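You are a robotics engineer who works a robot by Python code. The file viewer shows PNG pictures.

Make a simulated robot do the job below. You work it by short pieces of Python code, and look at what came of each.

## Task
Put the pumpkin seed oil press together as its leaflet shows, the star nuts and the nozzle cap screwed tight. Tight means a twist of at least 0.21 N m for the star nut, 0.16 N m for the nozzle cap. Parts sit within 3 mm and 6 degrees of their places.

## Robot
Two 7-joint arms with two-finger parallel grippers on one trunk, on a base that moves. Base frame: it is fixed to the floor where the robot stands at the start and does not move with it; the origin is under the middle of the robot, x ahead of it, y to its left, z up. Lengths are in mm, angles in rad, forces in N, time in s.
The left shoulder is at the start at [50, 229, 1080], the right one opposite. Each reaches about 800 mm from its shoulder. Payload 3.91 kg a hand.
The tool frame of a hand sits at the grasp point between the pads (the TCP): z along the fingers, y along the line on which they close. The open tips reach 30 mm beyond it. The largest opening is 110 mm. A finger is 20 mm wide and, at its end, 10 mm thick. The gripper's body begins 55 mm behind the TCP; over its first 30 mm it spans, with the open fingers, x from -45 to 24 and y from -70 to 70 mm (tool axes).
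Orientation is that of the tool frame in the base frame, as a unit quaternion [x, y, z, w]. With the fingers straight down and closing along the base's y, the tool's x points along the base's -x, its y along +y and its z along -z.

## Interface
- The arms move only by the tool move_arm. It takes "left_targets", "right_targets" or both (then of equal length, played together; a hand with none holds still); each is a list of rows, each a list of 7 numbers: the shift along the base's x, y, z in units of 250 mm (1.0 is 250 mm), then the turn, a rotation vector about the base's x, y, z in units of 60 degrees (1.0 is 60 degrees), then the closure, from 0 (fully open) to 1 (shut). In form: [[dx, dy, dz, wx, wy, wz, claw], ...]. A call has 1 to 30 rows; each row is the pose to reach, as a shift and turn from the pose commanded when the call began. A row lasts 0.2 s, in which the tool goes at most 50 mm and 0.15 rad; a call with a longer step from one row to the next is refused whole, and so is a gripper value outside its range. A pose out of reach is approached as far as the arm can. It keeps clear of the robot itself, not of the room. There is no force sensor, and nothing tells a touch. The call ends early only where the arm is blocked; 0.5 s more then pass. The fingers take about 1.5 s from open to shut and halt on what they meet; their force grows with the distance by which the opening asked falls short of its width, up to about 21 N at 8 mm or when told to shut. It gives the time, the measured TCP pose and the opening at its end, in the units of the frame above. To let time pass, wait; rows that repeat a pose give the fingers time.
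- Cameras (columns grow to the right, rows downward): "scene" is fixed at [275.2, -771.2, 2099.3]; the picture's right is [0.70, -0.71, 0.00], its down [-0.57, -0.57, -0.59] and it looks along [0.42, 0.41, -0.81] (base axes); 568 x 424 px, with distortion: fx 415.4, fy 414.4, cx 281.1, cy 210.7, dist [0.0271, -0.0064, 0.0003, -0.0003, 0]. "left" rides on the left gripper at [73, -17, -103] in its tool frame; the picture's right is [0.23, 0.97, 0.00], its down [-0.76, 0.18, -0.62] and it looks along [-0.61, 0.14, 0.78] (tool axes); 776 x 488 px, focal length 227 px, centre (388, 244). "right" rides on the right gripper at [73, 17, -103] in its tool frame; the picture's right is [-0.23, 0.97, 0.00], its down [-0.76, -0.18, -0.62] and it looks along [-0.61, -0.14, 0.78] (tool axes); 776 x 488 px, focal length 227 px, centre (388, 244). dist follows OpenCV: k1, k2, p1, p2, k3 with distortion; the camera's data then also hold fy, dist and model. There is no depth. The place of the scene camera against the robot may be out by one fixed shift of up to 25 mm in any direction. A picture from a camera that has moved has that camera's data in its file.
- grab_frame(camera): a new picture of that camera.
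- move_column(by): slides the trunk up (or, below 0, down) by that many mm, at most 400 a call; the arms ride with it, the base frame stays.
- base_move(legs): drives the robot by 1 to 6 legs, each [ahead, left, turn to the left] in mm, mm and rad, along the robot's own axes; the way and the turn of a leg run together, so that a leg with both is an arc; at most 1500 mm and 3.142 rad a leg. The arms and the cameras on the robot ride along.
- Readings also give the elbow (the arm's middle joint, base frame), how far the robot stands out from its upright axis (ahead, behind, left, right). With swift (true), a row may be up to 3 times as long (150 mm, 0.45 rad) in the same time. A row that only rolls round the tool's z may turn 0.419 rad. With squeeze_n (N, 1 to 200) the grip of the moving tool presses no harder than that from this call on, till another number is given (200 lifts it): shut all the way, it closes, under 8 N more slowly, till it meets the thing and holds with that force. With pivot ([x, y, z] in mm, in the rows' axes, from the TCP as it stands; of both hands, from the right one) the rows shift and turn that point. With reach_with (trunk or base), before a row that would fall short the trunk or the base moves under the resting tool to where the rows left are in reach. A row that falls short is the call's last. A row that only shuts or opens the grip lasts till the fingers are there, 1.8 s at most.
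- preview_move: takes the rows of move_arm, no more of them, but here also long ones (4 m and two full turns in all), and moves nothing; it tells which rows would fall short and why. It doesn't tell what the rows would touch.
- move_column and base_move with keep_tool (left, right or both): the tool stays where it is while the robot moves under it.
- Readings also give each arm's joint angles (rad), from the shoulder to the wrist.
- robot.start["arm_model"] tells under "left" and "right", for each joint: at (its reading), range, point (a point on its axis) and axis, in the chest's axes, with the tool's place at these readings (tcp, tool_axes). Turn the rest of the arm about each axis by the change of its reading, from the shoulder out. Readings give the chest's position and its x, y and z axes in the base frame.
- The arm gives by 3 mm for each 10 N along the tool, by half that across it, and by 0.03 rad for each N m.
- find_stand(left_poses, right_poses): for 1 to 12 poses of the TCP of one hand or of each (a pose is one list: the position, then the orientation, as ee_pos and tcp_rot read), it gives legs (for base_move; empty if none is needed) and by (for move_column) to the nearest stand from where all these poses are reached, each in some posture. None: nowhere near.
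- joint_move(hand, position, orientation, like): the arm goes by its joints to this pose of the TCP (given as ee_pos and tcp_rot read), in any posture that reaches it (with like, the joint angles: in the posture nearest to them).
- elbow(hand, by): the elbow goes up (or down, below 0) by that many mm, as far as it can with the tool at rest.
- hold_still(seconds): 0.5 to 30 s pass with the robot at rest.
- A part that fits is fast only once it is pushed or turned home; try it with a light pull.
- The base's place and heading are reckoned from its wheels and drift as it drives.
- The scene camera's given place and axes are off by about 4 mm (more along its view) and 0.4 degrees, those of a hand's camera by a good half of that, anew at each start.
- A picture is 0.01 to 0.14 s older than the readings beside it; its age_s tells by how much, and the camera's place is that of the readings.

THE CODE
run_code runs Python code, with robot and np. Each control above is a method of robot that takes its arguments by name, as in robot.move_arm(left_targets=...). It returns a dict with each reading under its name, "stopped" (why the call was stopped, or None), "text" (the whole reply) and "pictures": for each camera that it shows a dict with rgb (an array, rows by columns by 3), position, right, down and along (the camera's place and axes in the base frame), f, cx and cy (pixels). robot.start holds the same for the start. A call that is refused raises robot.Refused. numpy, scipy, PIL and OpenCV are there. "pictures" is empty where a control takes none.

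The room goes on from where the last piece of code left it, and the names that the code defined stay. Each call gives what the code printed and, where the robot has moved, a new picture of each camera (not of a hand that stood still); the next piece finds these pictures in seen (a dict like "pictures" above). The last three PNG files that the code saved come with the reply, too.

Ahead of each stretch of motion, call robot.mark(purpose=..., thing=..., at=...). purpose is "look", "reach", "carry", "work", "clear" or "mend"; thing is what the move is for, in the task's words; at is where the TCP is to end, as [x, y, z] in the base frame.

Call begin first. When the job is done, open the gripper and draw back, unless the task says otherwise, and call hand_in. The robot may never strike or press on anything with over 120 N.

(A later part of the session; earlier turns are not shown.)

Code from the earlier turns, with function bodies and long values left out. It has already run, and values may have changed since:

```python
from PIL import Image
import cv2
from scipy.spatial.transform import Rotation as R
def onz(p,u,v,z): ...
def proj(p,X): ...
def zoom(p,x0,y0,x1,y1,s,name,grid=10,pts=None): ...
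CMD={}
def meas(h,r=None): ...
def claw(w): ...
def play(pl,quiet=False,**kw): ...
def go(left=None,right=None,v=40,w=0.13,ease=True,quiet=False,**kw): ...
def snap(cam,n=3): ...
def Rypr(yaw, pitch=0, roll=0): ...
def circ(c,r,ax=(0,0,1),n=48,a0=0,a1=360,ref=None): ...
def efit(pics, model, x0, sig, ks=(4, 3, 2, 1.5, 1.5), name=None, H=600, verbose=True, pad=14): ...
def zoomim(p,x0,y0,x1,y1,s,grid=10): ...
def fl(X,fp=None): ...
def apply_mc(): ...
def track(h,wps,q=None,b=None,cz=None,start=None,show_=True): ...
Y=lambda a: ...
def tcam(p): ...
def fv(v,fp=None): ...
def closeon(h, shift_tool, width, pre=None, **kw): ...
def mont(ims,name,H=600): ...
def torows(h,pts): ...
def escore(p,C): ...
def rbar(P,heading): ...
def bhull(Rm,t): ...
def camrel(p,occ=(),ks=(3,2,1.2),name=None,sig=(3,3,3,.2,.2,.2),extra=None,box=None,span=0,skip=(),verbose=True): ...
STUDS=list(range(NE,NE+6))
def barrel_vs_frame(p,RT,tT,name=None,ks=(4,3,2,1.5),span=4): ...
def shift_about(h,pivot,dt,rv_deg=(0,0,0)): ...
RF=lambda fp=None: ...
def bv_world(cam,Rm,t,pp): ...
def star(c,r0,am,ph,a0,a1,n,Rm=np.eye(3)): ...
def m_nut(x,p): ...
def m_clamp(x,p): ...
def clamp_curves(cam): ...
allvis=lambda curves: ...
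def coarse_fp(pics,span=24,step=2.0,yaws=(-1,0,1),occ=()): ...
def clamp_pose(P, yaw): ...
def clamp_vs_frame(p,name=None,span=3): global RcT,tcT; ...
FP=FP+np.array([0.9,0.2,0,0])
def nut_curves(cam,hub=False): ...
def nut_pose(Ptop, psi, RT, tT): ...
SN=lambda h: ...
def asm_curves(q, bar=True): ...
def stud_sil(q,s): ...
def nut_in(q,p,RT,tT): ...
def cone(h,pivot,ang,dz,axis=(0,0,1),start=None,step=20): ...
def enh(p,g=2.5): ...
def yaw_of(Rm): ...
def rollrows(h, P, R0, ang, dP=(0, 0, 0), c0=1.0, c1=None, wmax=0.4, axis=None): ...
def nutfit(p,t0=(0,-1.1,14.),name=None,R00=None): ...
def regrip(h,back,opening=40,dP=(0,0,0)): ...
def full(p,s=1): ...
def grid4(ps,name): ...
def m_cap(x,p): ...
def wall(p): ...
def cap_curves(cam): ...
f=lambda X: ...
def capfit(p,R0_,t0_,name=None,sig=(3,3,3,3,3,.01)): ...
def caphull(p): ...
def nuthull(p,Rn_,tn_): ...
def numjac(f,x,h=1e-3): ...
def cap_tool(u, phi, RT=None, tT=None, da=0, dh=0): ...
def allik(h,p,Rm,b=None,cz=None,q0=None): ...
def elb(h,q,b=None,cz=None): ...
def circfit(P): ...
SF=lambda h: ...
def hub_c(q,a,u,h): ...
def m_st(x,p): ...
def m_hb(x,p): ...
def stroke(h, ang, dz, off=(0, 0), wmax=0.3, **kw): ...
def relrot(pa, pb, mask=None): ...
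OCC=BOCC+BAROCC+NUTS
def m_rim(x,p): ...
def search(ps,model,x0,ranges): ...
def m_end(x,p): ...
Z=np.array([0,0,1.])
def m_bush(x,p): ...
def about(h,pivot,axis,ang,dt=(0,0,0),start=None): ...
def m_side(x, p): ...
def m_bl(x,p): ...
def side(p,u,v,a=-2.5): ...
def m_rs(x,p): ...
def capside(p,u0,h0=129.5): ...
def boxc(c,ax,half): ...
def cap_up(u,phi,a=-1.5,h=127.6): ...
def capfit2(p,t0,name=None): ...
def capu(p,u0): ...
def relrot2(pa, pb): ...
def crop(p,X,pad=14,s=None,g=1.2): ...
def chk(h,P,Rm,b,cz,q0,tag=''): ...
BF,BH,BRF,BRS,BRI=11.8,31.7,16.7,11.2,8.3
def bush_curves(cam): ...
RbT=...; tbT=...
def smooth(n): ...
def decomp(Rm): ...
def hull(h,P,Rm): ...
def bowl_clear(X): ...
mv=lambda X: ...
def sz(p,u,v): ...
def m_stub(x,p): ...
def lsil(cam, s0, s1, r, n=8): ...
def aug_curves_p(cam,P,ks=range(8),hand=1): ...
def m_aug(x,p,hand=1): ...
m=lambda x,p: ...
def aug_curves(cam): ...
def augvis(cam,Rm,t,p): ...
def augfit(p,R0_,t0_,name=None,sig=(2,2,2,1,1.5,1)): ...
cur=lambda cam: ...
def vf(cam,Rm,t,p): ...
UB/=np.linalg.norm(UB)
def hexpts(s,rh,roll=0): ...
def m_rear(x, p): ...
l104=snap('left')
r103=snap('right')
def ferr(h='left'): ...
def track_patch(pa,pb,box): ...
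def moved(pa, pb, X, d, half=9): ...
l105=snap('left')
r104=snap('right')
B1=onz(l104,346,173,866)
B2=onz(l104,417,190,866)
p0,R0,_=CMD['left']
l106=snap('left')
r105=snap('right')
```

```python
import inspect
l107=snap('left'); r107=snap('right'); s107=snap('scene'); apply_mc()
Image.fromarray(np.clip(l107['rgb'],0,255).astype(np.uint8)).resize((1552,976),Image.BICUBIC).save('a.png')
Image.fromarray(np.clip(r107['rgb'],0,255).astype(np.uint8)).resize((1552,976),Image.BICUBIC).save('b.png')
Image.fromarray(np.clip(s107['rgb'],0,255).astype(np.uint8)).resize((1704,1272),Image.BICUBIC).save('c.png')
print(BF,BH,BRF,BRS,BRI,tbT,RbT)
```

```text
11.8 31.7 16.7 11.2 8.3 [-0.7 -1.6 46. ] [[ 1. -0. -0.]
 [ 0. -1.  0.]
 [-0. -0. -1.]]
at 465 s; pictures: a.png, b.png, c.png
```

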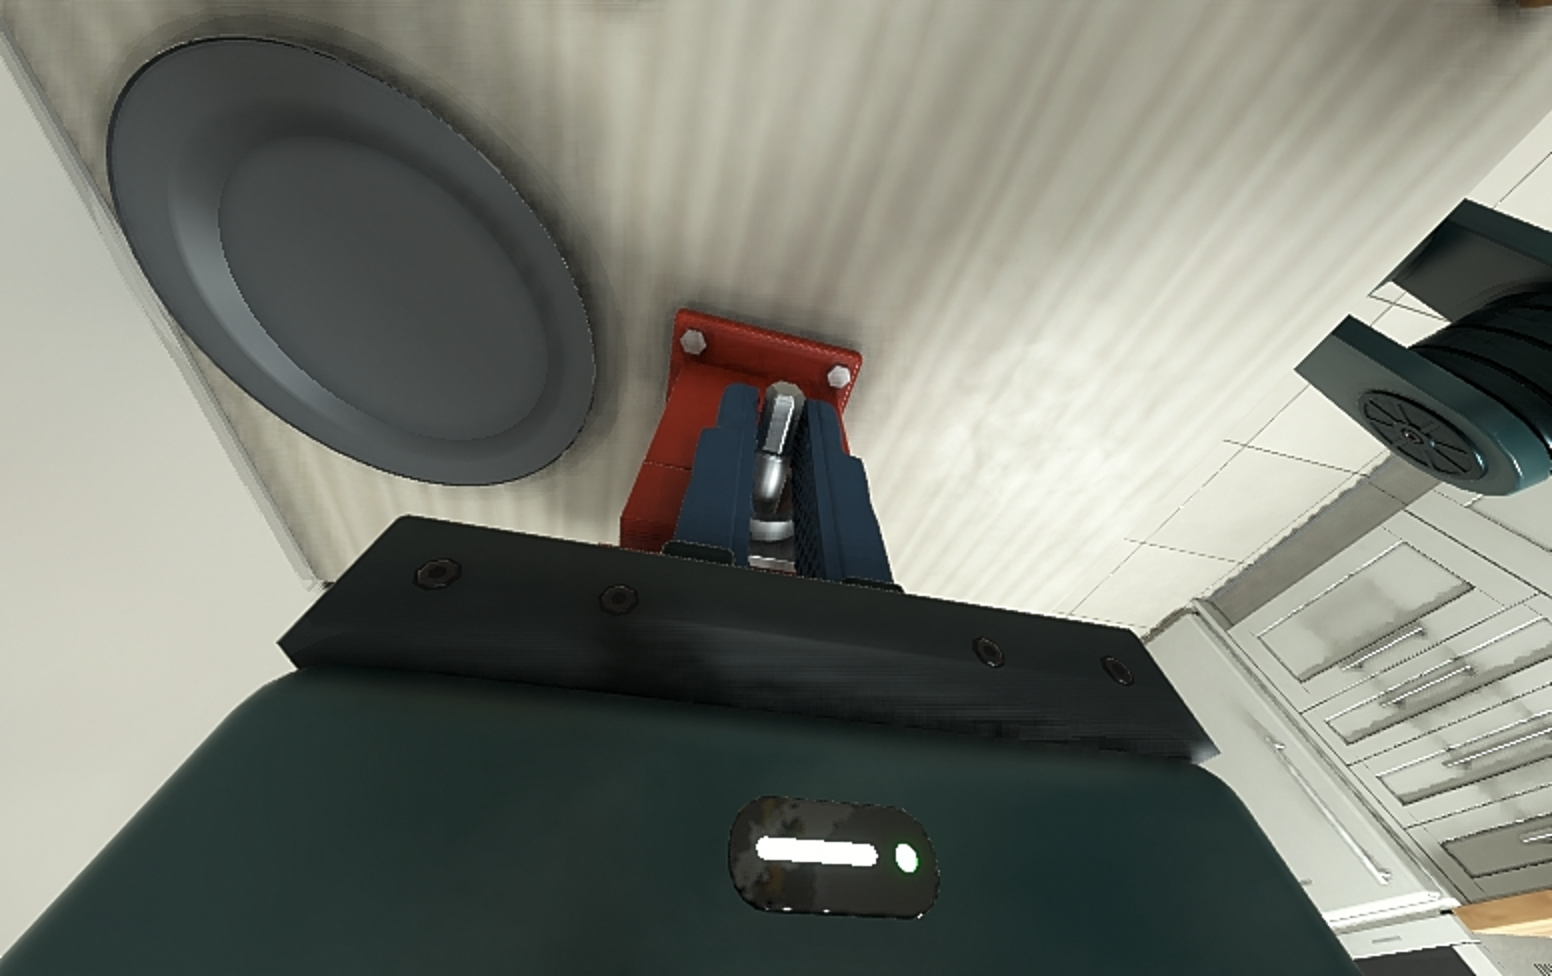

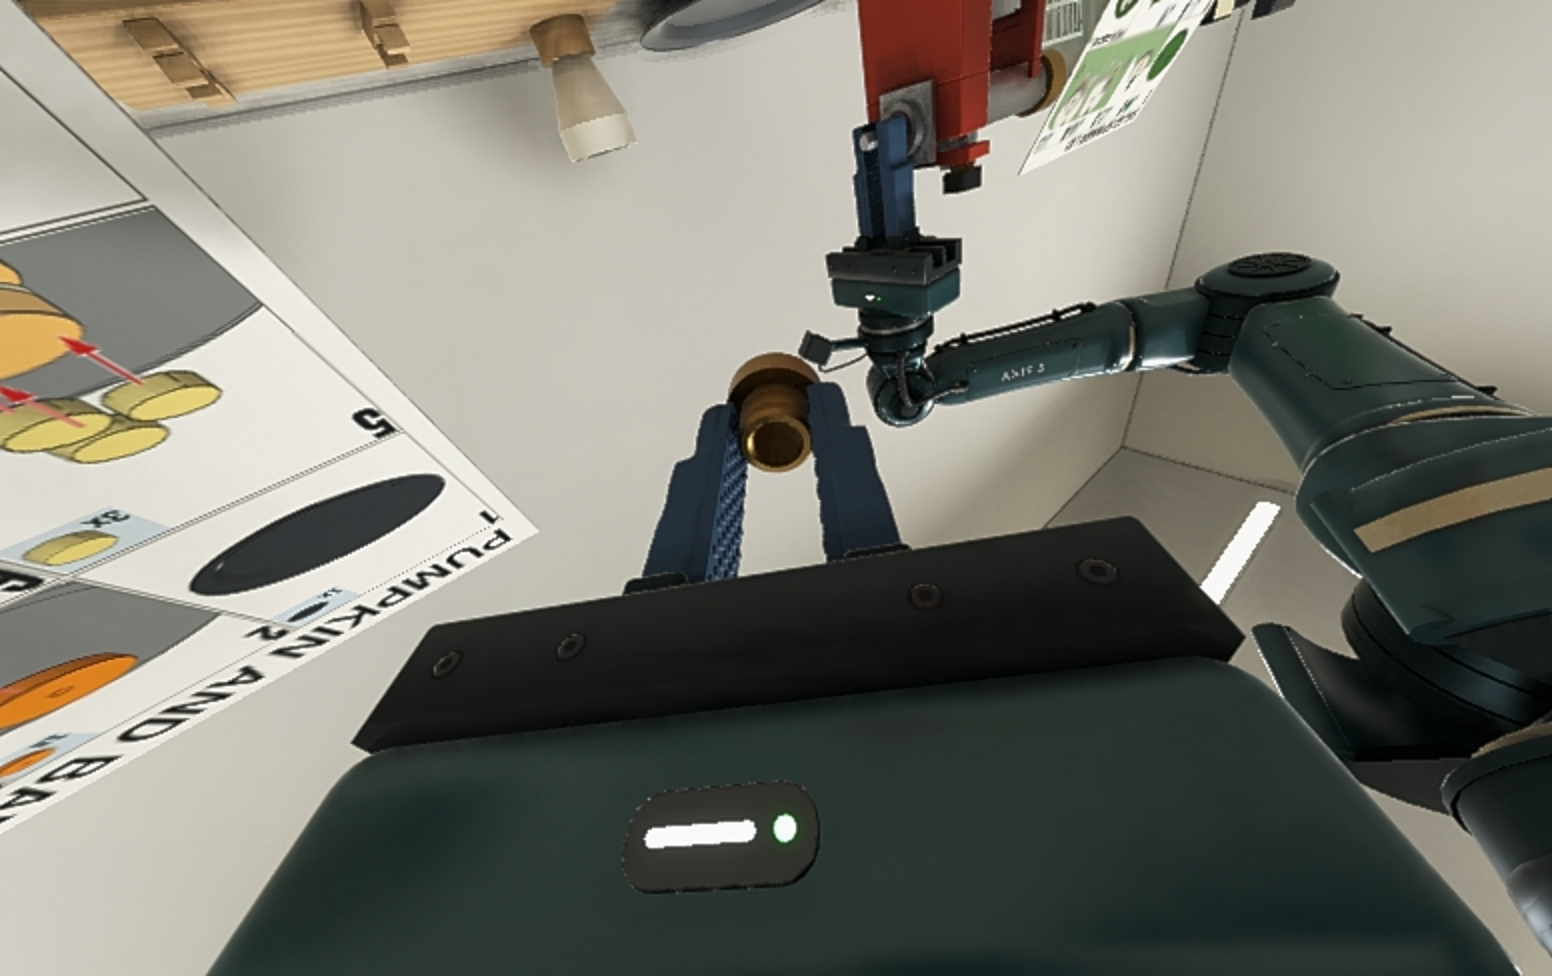

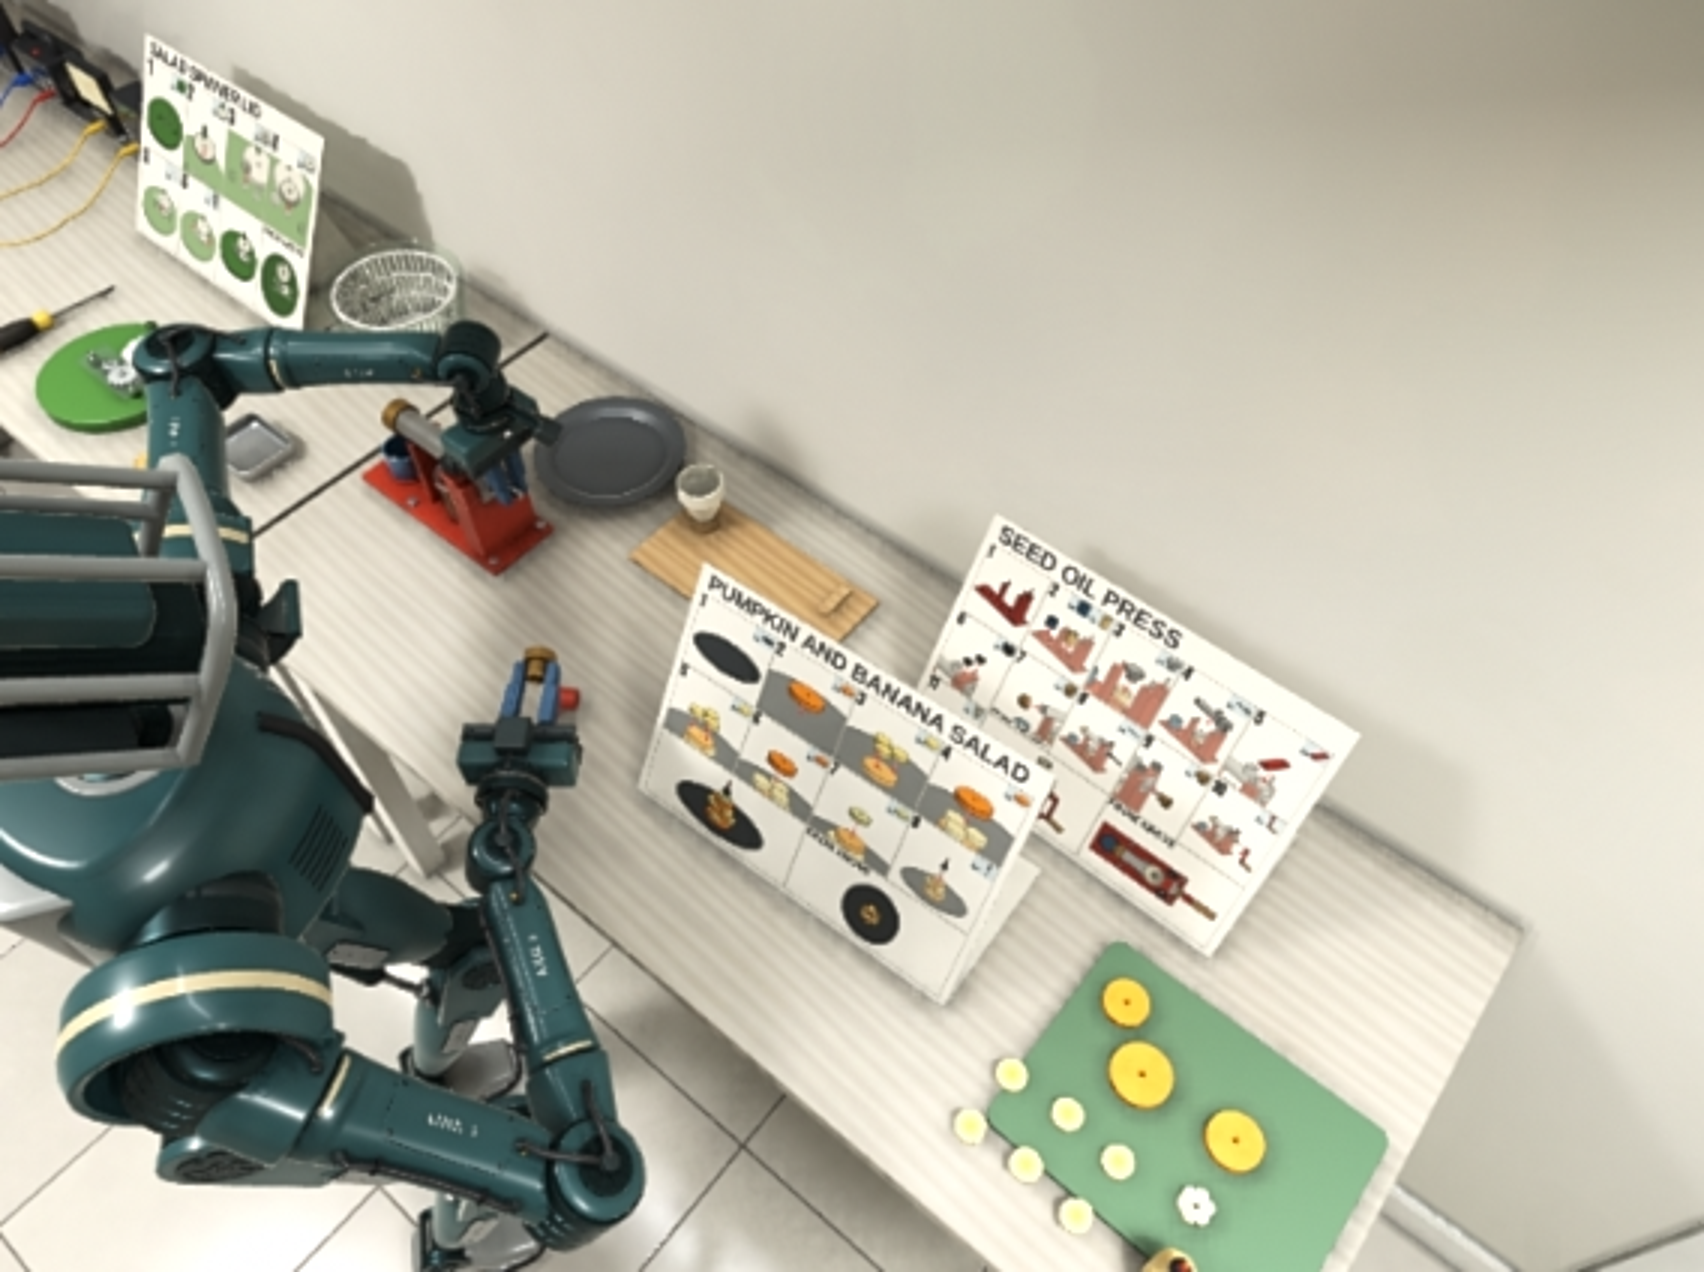

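```python
print(yaw_of(CMD['left'][1]), decomp(CMD['right'][1]), ferr('left'), meas('left')[0], fl(meas('left')[0]))
print([j['range'] for j in robot.start['arm_model']['left']['joints']] if 'joints' in robot.start['arm_model']['left'] else robot.start['arm_model']['left'])
AUG_TCP=(meas('left')[0].copy(),meas('left')[1].copy(),CMD['left'][0].copy(),CMD['left'][1].copy())
RH=Rypr(45,90,0); PH=np.array([635,20,1020.])
Pb=PH+RH@tbT; ax=RH[:,2]
PL=Pb+ax*0.2+Z*15
q=track('right',[(PH,RH)])
p0=CMD['left'][0]
q=track('left',[(p0-UB*10+Z*45,Y(96.4)),((p0+PL)/2+Z*55,Y(160)),(PL+Z*45,Y(225)),(PL,Y(225))])
```

```text
96.39999999999999 (np.float64(43.76883307254134), np.float64(89.72938248824025), np.float64(0.19604333369595006)) [ 1.7 -2.7  0.4] [755.  251.  999.4] [  2.8 -49.8 145.1]
{'at': [1.94779, 0.50911, -1.50151, 1.33308, -1.29992, 1.88775, -2.26177], 'range': [[-1.15192, 2.96706], [-0.40143, 2.56563], [-2.56563, 2.56563], [0.03491, 2.51327], [-2.86234, 2.86234], [-2.00713, 2.00713], [-3.00197, 3.00197]], 'point': [[50.0, 164.6, 0.0], [50.0, 229.0, 0.0], [125.5, 274.3, 29.9], [310.2, 362.7, 104.5], [382.1, 306.0, 139.6], [505.7, 156.7, 203.3], [505.8, 156.7, 148.3]], 'axis': [[0.0, -1.0, 0.0], [-0.3682, 0.0, 0.9298], [-0.8119, -0.4873, -0.3215], [0.3987, -0.0604, -0.9151], [-0.6058, 0.7318, -0.3122], [0.7701, 0.6379, 0.0009], [-0.0011, -0.0002, 1.0]], 'slides': [False, False, False, False, False, False, False], 'tcp': [505.9, 156.7, 13.3], 'tool_axes': [[-1.0, -0.0007, -0.0011], [-0.0007, 1.0, 0.0002], [0.0011, 0.0002, -1.0]]}
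right [ 635.   20. 1020.] [0.93, 0.22, -1.54, 1.94, -0.36, -0.42, 1.28] err 0.0 elbow [ 375.2 -386.6  996.4]
left [ 754.2  243.6 1043.9] [1.73, 1.61, -1.55, 1.95, -1.51, 1.74, -0.63] err 0.0 elbow [ 539.6  447.7 1181.3]
left [ 710.9  152.5 1072.3] [1.79, 1.43, -1.51, 2.12, -1.4, 1.79, 0.84] err 0.0 elbow [ 584.9  417.  1194.3]
left [ 668.8   51.5 1080.7] [1.83, 1.12, -1.54, 2.18, -1.32, 1.72, 2.34] err 0.0 elbow [ 645.8  347.  1220.2]
left [ 668.8   51.5 1035.7] [1.75, 1.14, -1.6, 2.22, -1.43, 1.63, 2.34] err 0.0 elbow [ 645.4  350.6 1205.1]
at 465 s; pictures: none, as the robot has not moved
```

```python
p0,R0,_=CMD['left']; p1=p0+fv([1.0,-2.5,0])
robot.mark(purpose='clear',thing='auger',at=(p1+Z*45).tolist())
play({'left':[(p1,R0,1.0),(p1,R0,claw(50))]})
r108=snap('right'); l108=snap('left'); apply_mc()
robot.mark(purpose='reach',thing='bush',at=(PL+Z*42).tolist())
W=[(p1-UB*6+Z*40,Y(97),claw(52)),((p1+PL)/2+Z*52,Y(160),claw(54)),(PL+Z*42,Y(225),claw(54))]
r=go(left=W,right=[(PH,RH,1.0)],w=0.14)
l109=snap('left'); r109=snap('right'); apply_mc()
mont([zoomim(enh(r107,1.4),400,20,500,130,7),zoomim(enh(r108,1.4),400,20,500,130,7),zoomim(enh(l108,1.3),340,170,440,290,7)],'a.png',800)
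Image.fromarray(np.clip(l109['rgb'],0,255).astype(np.uint8)).resize((1552,976),Image.BICUBIC).save('b.png')
Image.fromarray(np.clip(r109['rgb'],0,255).astype(np.uint8)).resize((1552,976),Image.BICUBIC).save('c.png')
```

```text
t 465.5 stopped None base [240.0, -4.5, -0.48] chest z 1180.3
  left [754.5 253.9 999.3] err [0.2 2.8 0.3] 0.4deg w 50.5 elbow [532.8, 456.4, 1177.8] q [1.658, 1.648, -1.623, 1.972, -1.567, 1.604, -0.656]
  right [ 584.7  -38.  1029.9] err [ 2.2 -0.7 -1.1] 0.2deg w 22.8 elbow [324.4, -444.5, 1006.4] q [0.911, 0.48, -1.532, 2.213, -0.365, -0.456, 1.279]
t 469.6 stopped None base [240.0, -4.5, -0.48] chest z 1179.9
  left [ 669.    52.6 1077.9] err [0.2 1.1 0.2] 0.3deg w 53.5 elbow [645.7, 347.8, 1228.1] q [1.895, 1.112, -1.621, 2.183, -1.312, 1.689, 2.344]
  right [ 636.9   19.2 1020.6] err [ 1.9 -0.8  0.6] 0.3deg w 22.8 elbow [375.9, -387.1, 996.4] q [0.929, 0.229, -1.531, 1.953, -0.34, -0.429, 1.265]
at 470 s; pictures: scene, right, left, a.png, b.png, c.png
```

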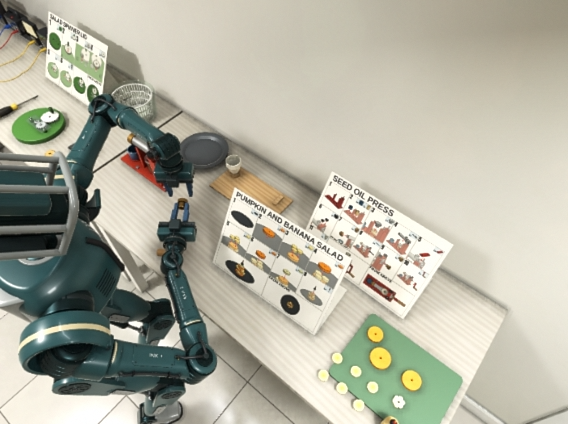

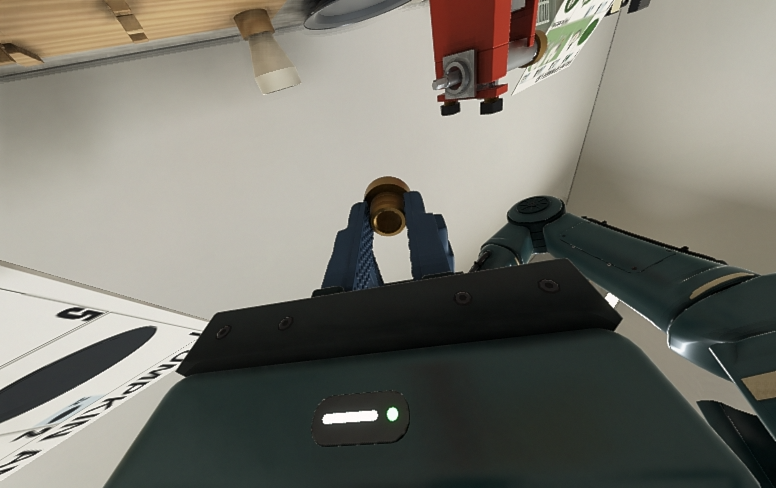

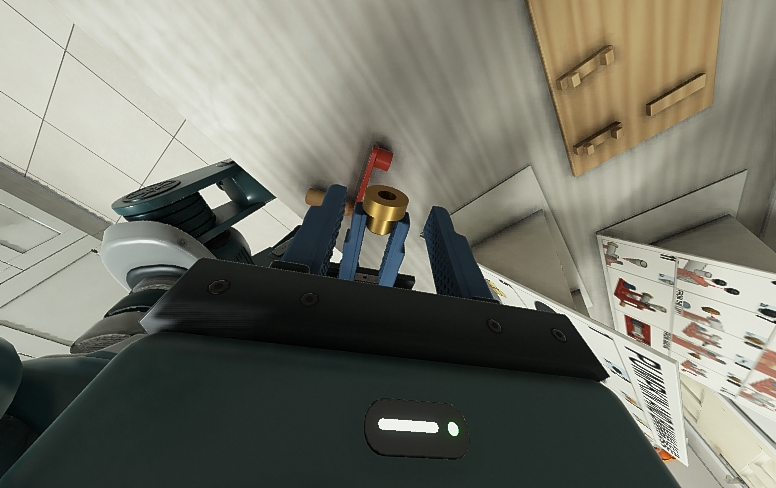

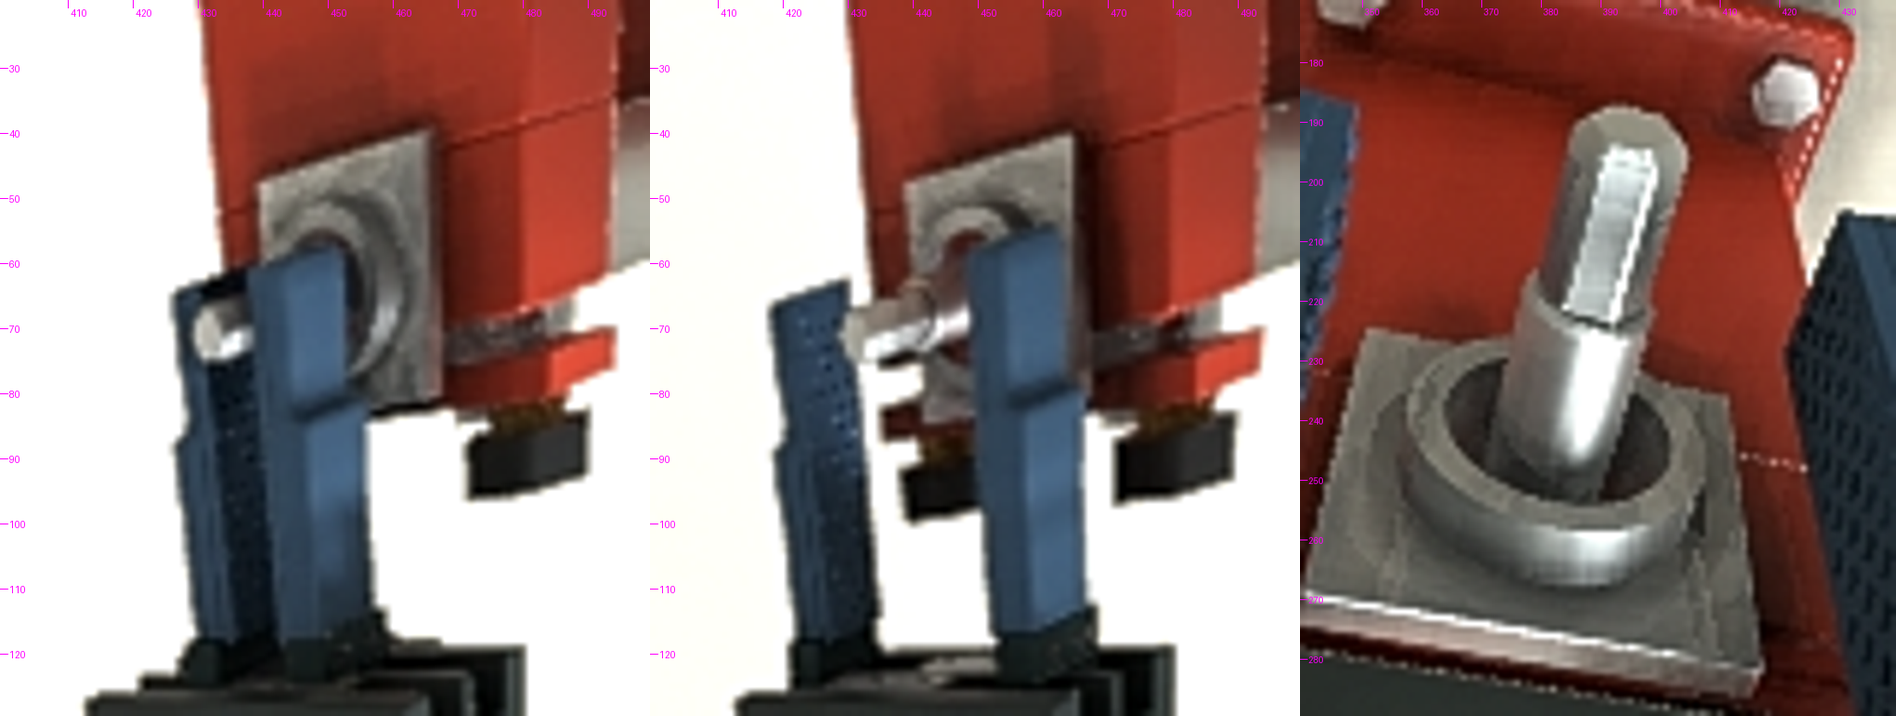

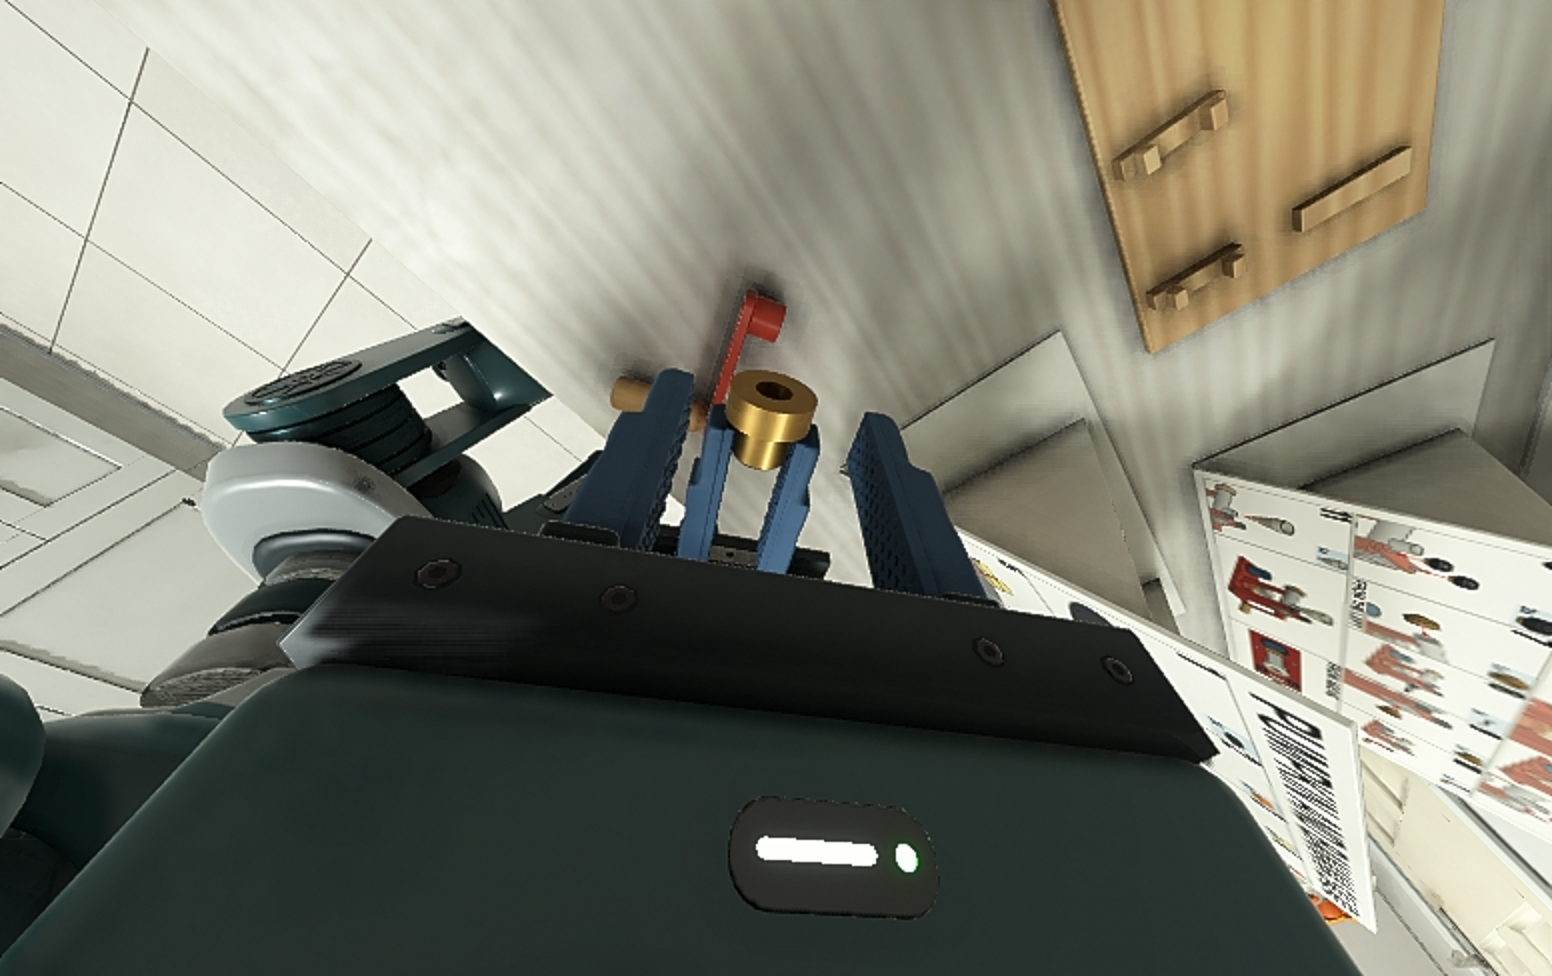

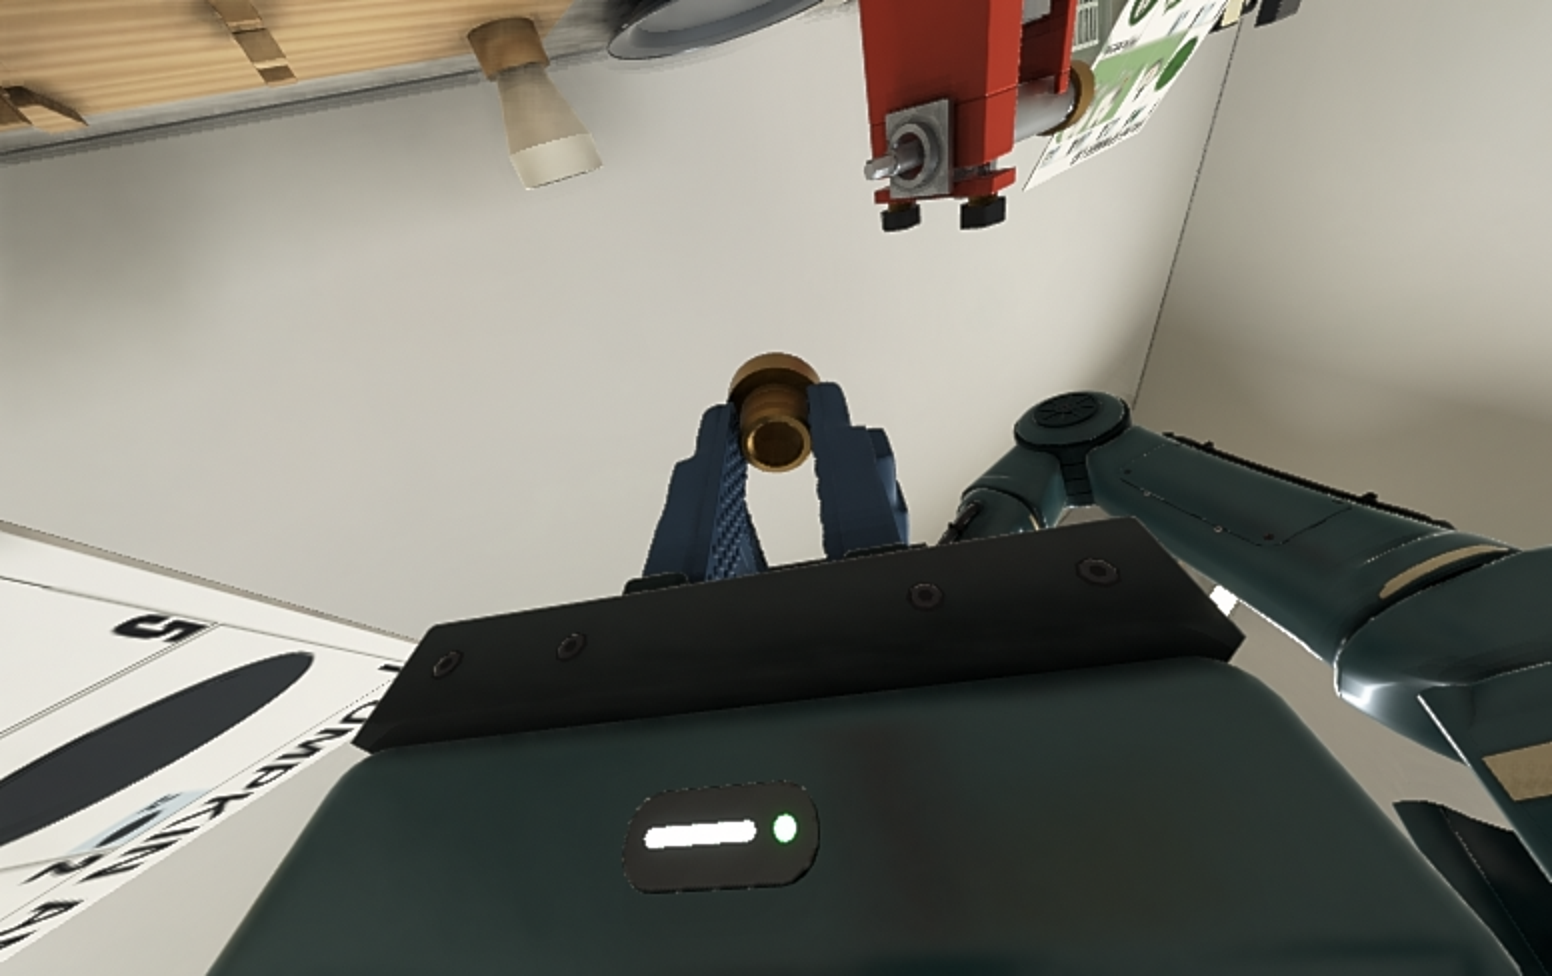

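```python
def m_bushT(x,p):
    # bush seen from the flange side, tool frame: outer face centre, yaw, pitch
    cx,cy,cz,yaw,pit=x[:5]; rf,ri,rs,tf,H=x[5:10] if len(x)>5 else (BRF,BRI,BRS,BF,BH)
    Rm=np.array([[-1,0,0],[0,1,0],[0,0,-1.]])@R.from_euler('zy',[yaw,pit],degrees=True).as_matrix(); t=np.array([cx,cy,cz]); cam=(p['position']-t)@Rm
    X=(1,0,0); up=(0,0,1)
    out=[circ([0,0,0],rf,X,n=16,a0=-65,a1=65,ref=up),circ([0,0,0],rf,X,n=14,a0=125,a1=235,ref=up),circ([0,0,0],ri,X,n=18,ref=up),circ([tf,0,0],rf,X,n=16,a0=-60,a1=60,ref=up),circ([H,0,0],rs,X,n=10,a0=-55,a1=55,ref=up)]+lsil(cam,tf+8,H-2,rs,5)+lsil(cam,1.5,tf-1.5,rf,4)
    return [c@Rm.T+t for c in out]
tl=tcam(l109)
x0=search([tl],m_bushT,[0,0,57,0,0],[np.arange(-6,6.1,1),np.arange(-5,5.1,1),np.arange(-4,4.1,2)]); print(x0)
xb=efit([tl],m_bushT,list(x0)+[BRF,BRI,BRS,BF,BH],[4,4,4,2,2,.1,.3,.2,.3,.3],name='a.png',H=800)
# expected from the right hand's readings
pr,Rr=meas('right'); pl,Rl=meas('left'); print('expected',(pr+Rr@tbT-pl)@Rl, (Rr@RbT[:,2])@Rl)
tl8=tcam(l108)
xs=efit([tl8],m_rear,[-1.5,0.75,16,0,0,7,5.8,18.3,0],[4,3,3,2,2,.1,.2,.5,5],name='b.png',H=800)
```

```text
[-5.  1. 59.  0.  0.]
fit [-4.19, 1.4, 58.08, -0.03, 0.91, 16.84, 7.41, 11.07, 12.37, 31.15] sd [0.52, 0.16, 1.05, 0.46, 0.39, 0.09, 0.14, 0.18, 0.18, 0.25] med px [0.22] [84]
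expected [-0.5  2.8 56.8] [-1. -0. -0.]
fit [0.12, 1.77, 18.04, 0.48, 0.57, 7.0, 5.79, 17.99, -2.14] sd [0.93, 0.22, 1.46, 0.35, 1.74, 0.08, 0.1, 0.31, 1.33] med px [0.21] [62]
at 470 s; pictures: a.png, b.png
```

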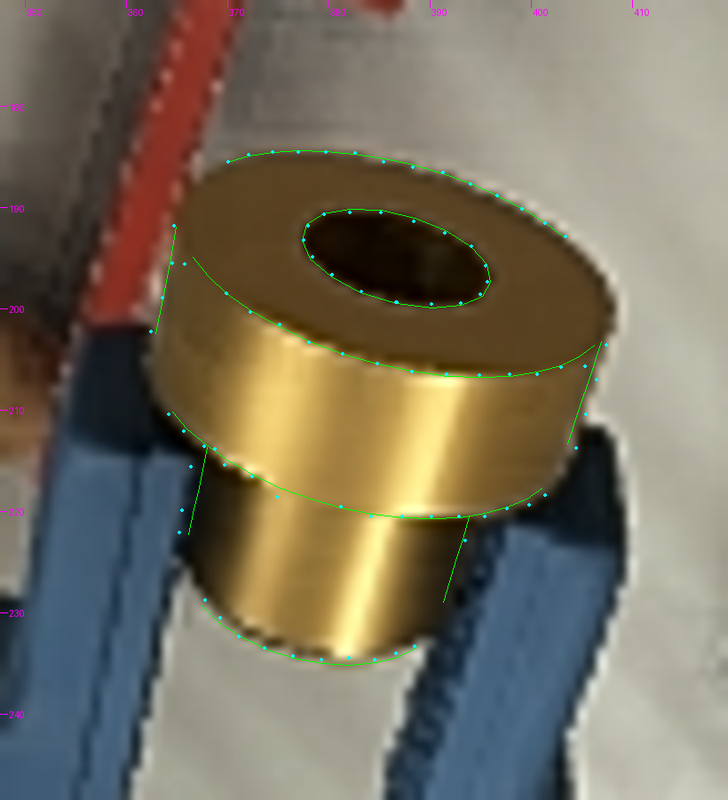

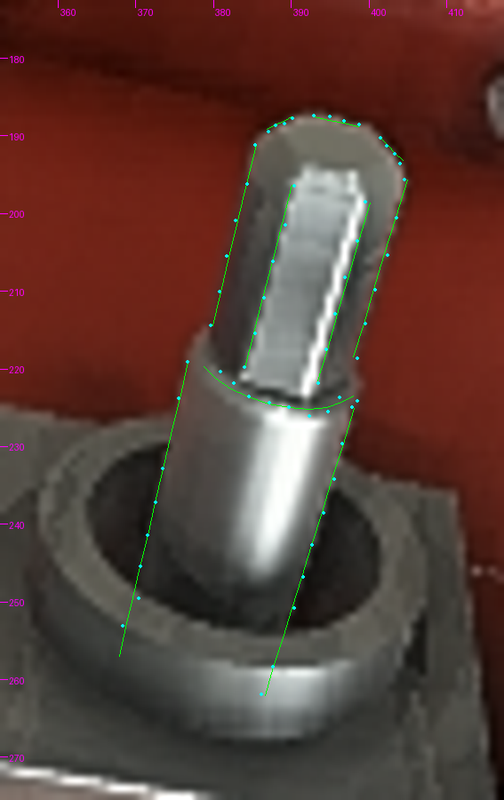

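```python
p0,R0,_=CMD['left']; pg=p0+R0@np.array([-4.2,0.7,43.2])
robot.mark(purpose='reach',thing='bush',at=pg.tolist())
go(left=[(p0+R0@np.array([-4.2,0.7,18]),R0,claw(48)),(pg,R0,claw(44))],v=20)
l110=snap('left'); r110=snap('right'); apply_mc()
tl=tcam(l110)
x0=search([tl],m_bushT,[0,0.75,15,0,0],[np.arange(-4,4.1,1),np.arange(-3,3.1,1),np.arange(-4,4.1,2)]); print(x0)
xb=efit([tl],m_bushT,list(x0)+[16.85,7.45,11.3,12.1,31.7],[4,4,4,2,2,.05,.2,.2,.2,.3],name='a.png',H=800)
zoom(enh(r110,1.6),320,140,460,290,6,'b.png')
```

```text
t 471.2 stopped None base [240.0, -4.5, -0.48] chest z 1179.9
  left [ 667.6   49.7 1033.3] err [ 1.3  1.6 -1.2] 0.2deg w 44.3 elbow [651.4, 348.6, 1213.6] q [1.801, 1.117, -1.667, 2.217, -1.421, 1.606, 2.358]
  right [ 635.8   19.4 1020.3] err [ 0.8 -0.6  0.3] 0.1deg w 22.8 elbow [374.3, -387.6, 992.7] q [0.915, 0.229, -1.525, 1.95, -0.354, -0.421, 1.265]
[-2.  -0.2 17.   0.   0. ]
fit [1.5, -0.35, 11.58, 0.02, -0.02, 16.87, 7.22, 11.45, 11.98, 31.54] sd [0.37, 0.1, 0.55, 0.3, 0.33, 0.05, 0.09, 0.13, 0.14, 0.25] med px [0.14] [79]
at 471 s; pictures: scene, right, left, a.png, b.png
```

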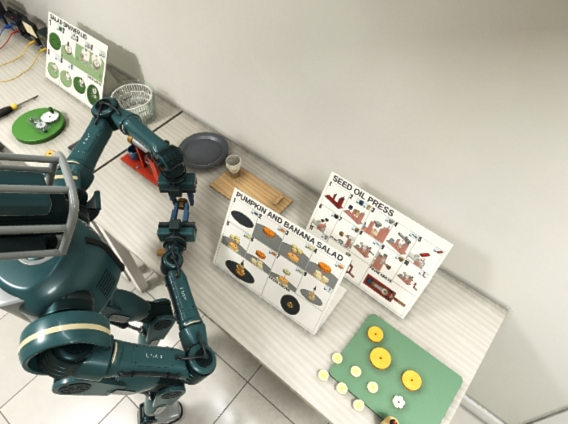

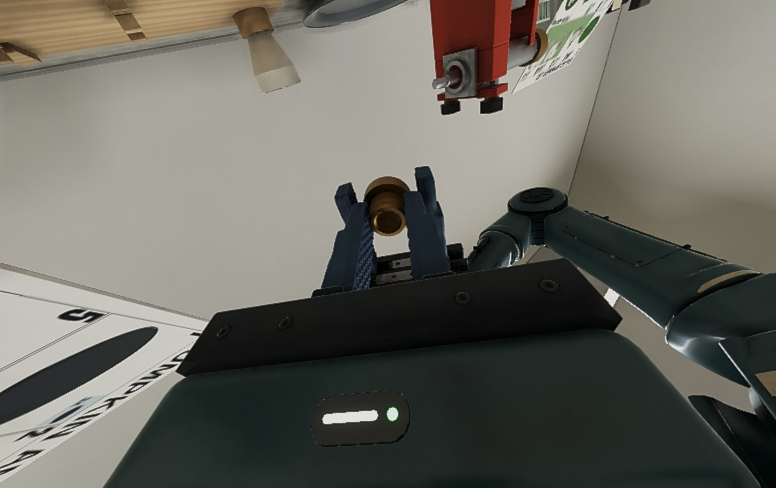

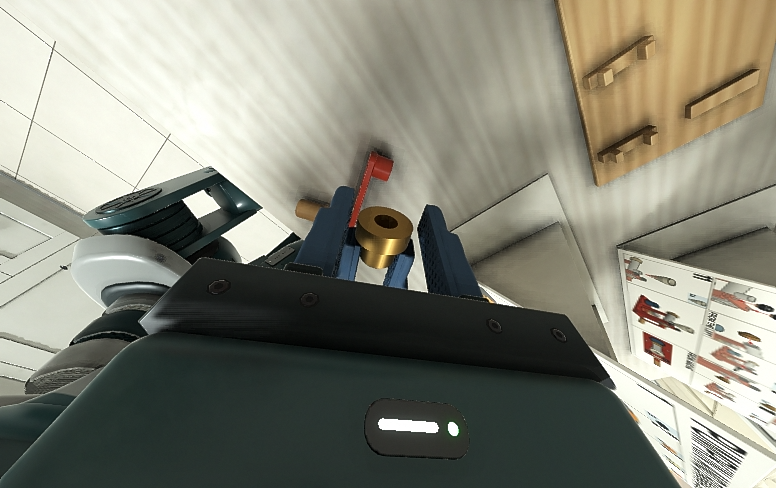

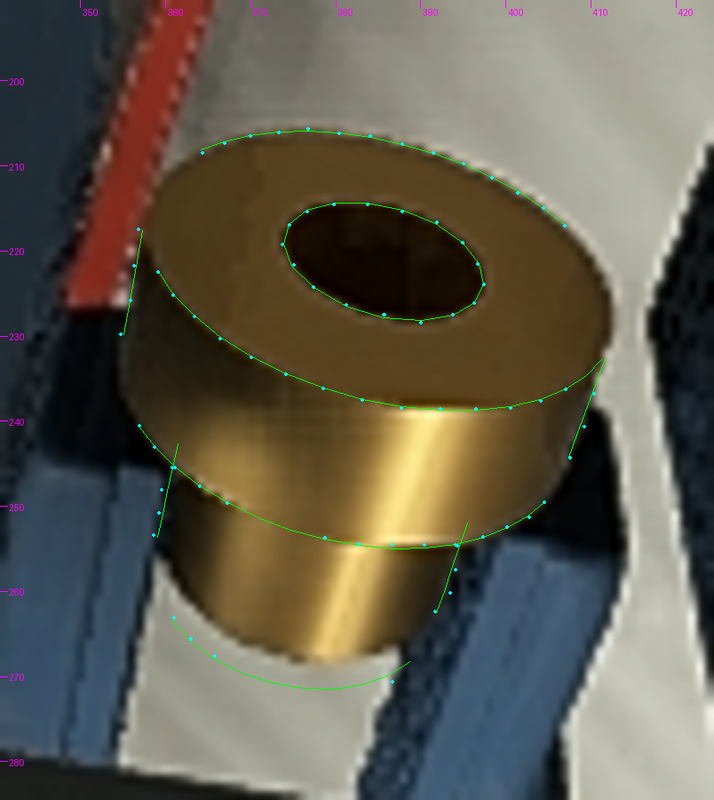

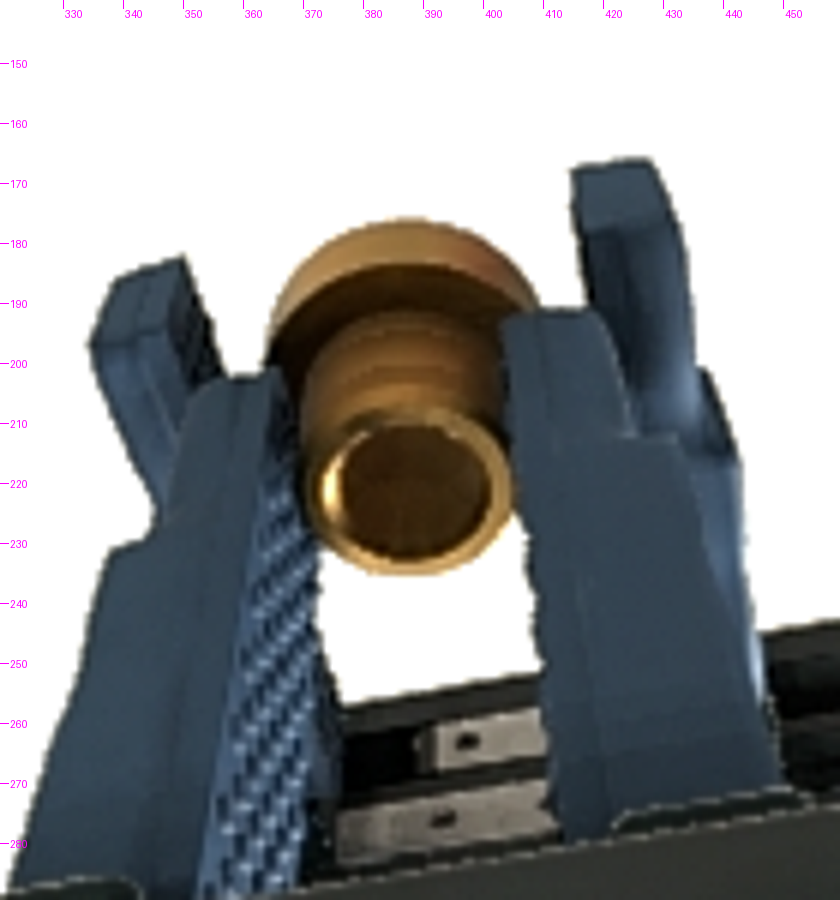

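```python
xb=efit([tl],m_bushT,[1.5,-.35,11.6,0,0,16.85,7.3,11.45,12,28.5],[4,4,4,2,2,.05,.2,.2,.2,1.5],H=800)
robot.mark(purpose='reach',thing='bush',at=(CMD['left'][0]+CMD['left'][1]@np.array([1.6,-1.0,0])).tolist())
closeon('left',[1.6,-1.0,0],0,pre=40)
l111=snap('left'); apply_mc(); tl=tcam(l111)
xb=efit([tl],m_bushT,[0,0.6,12,0,0]+list(xb[5:]),[4,4,4,2,2,.05,.2,.2,.2,.5],name='a.png',H=800)
```

```text
fit [1.96, -0.44, 10.84, 0.01, -0.28, 16.86, 7.16, 11.62, 11.85, 27.97] sd [0.38, 0.11, 0.58, 0.27, 0.34, 0.05, 0.09, 0.12, 0.14, 0.3] med px [0.12] [87]
t 472.0 stopped None base [240.0, -4.5, -0.48] chest z 1179.9
  left [ 668.2   50.7 1034.1] err [ 1.5  0.8 -0.4] 0.4deg w 33.5 elbow [648.9, 351.6, 1214.3] q [1.803, 1.122, -1.665, 2.217, -1.419, 1.607, 2.353]
  right [ 635.9   19.6 1020.1] err [ 0.9 -0.4  0.1] 0.1deg w 22.8 elbow [374.3, -387.6, 992.7] q [0.915, 0.229, -1.525, 1.95, -0.354, -0.421, 1.265]
fit [0.8, 0.44, 11.77, -0.1, -0.1, 16.86, 7.11, 11.66, 11.85, 27.97] sd [0.51, 0.15, 0.77, 0.34, 0.4, 0.05, 0.1, 0.14, 0.16, 0.32] med px [0.11] [66]
at 472 s; pictures: scene, right, left, a.png
```

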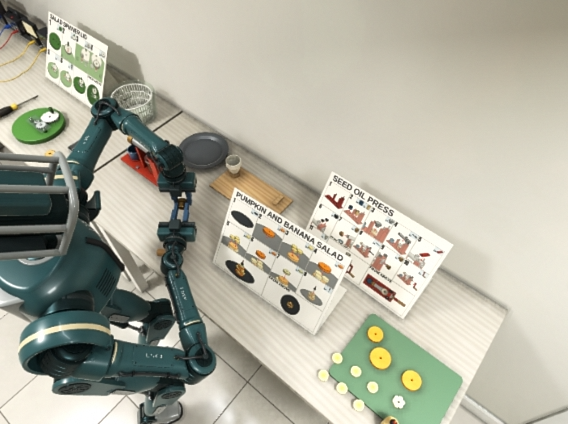

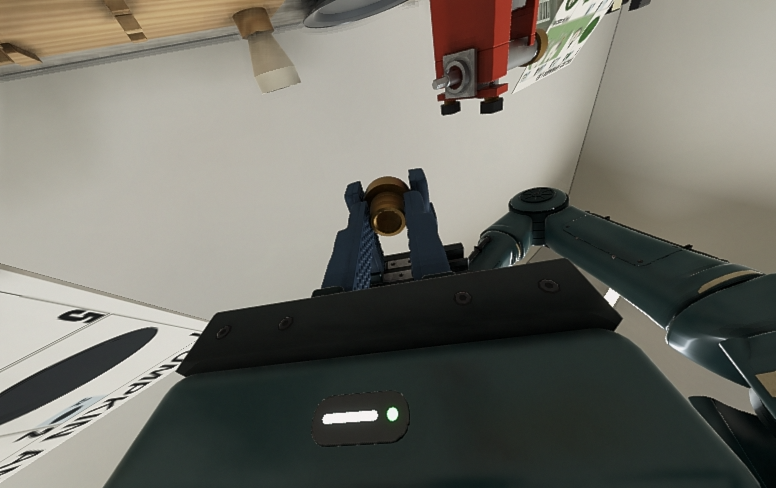

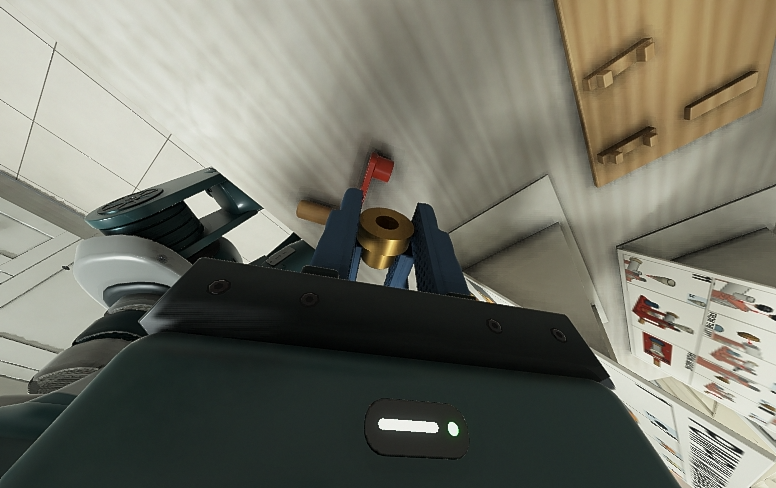

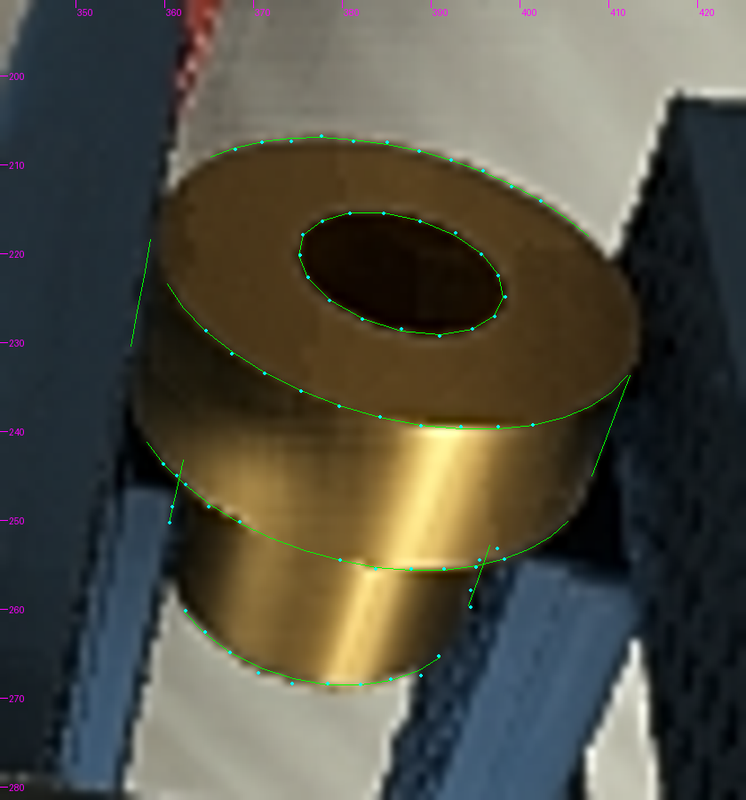

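```python
q8=camrel(l108,occ=OCC,span=2,skip=STUDS,name='b.png')
xs8=efit([q8],m_stub,[1,-30,128.2,12.5,16.85],[3,.3,3,.2,.2],name='c.png')
print('cam in frame',fl(q8['position']),'raw',fl(l108['position']))
print('cmd at auger',fl(AUG_TCP[2]))
```

```text
camrel shift [-1.6 -1.8 -0.6] rot [0.02, 0.04, -0.0] sd [0.94, 1.0, 1.4] med 0.13 n 16
fit [-0.19, -30.21, 126.93, 12.85, 17.04] sd [0.11, 0.28, 0.39, 0.1, 0.1] med px [0.19] [42]
cam in frame [  18.3 -120.9  246.8] raw [  20.1 -119.3  247.4]
cmd at auger [  1.1 -47.1 144.7]
at 472 s; pictures: b.png, c.png
```

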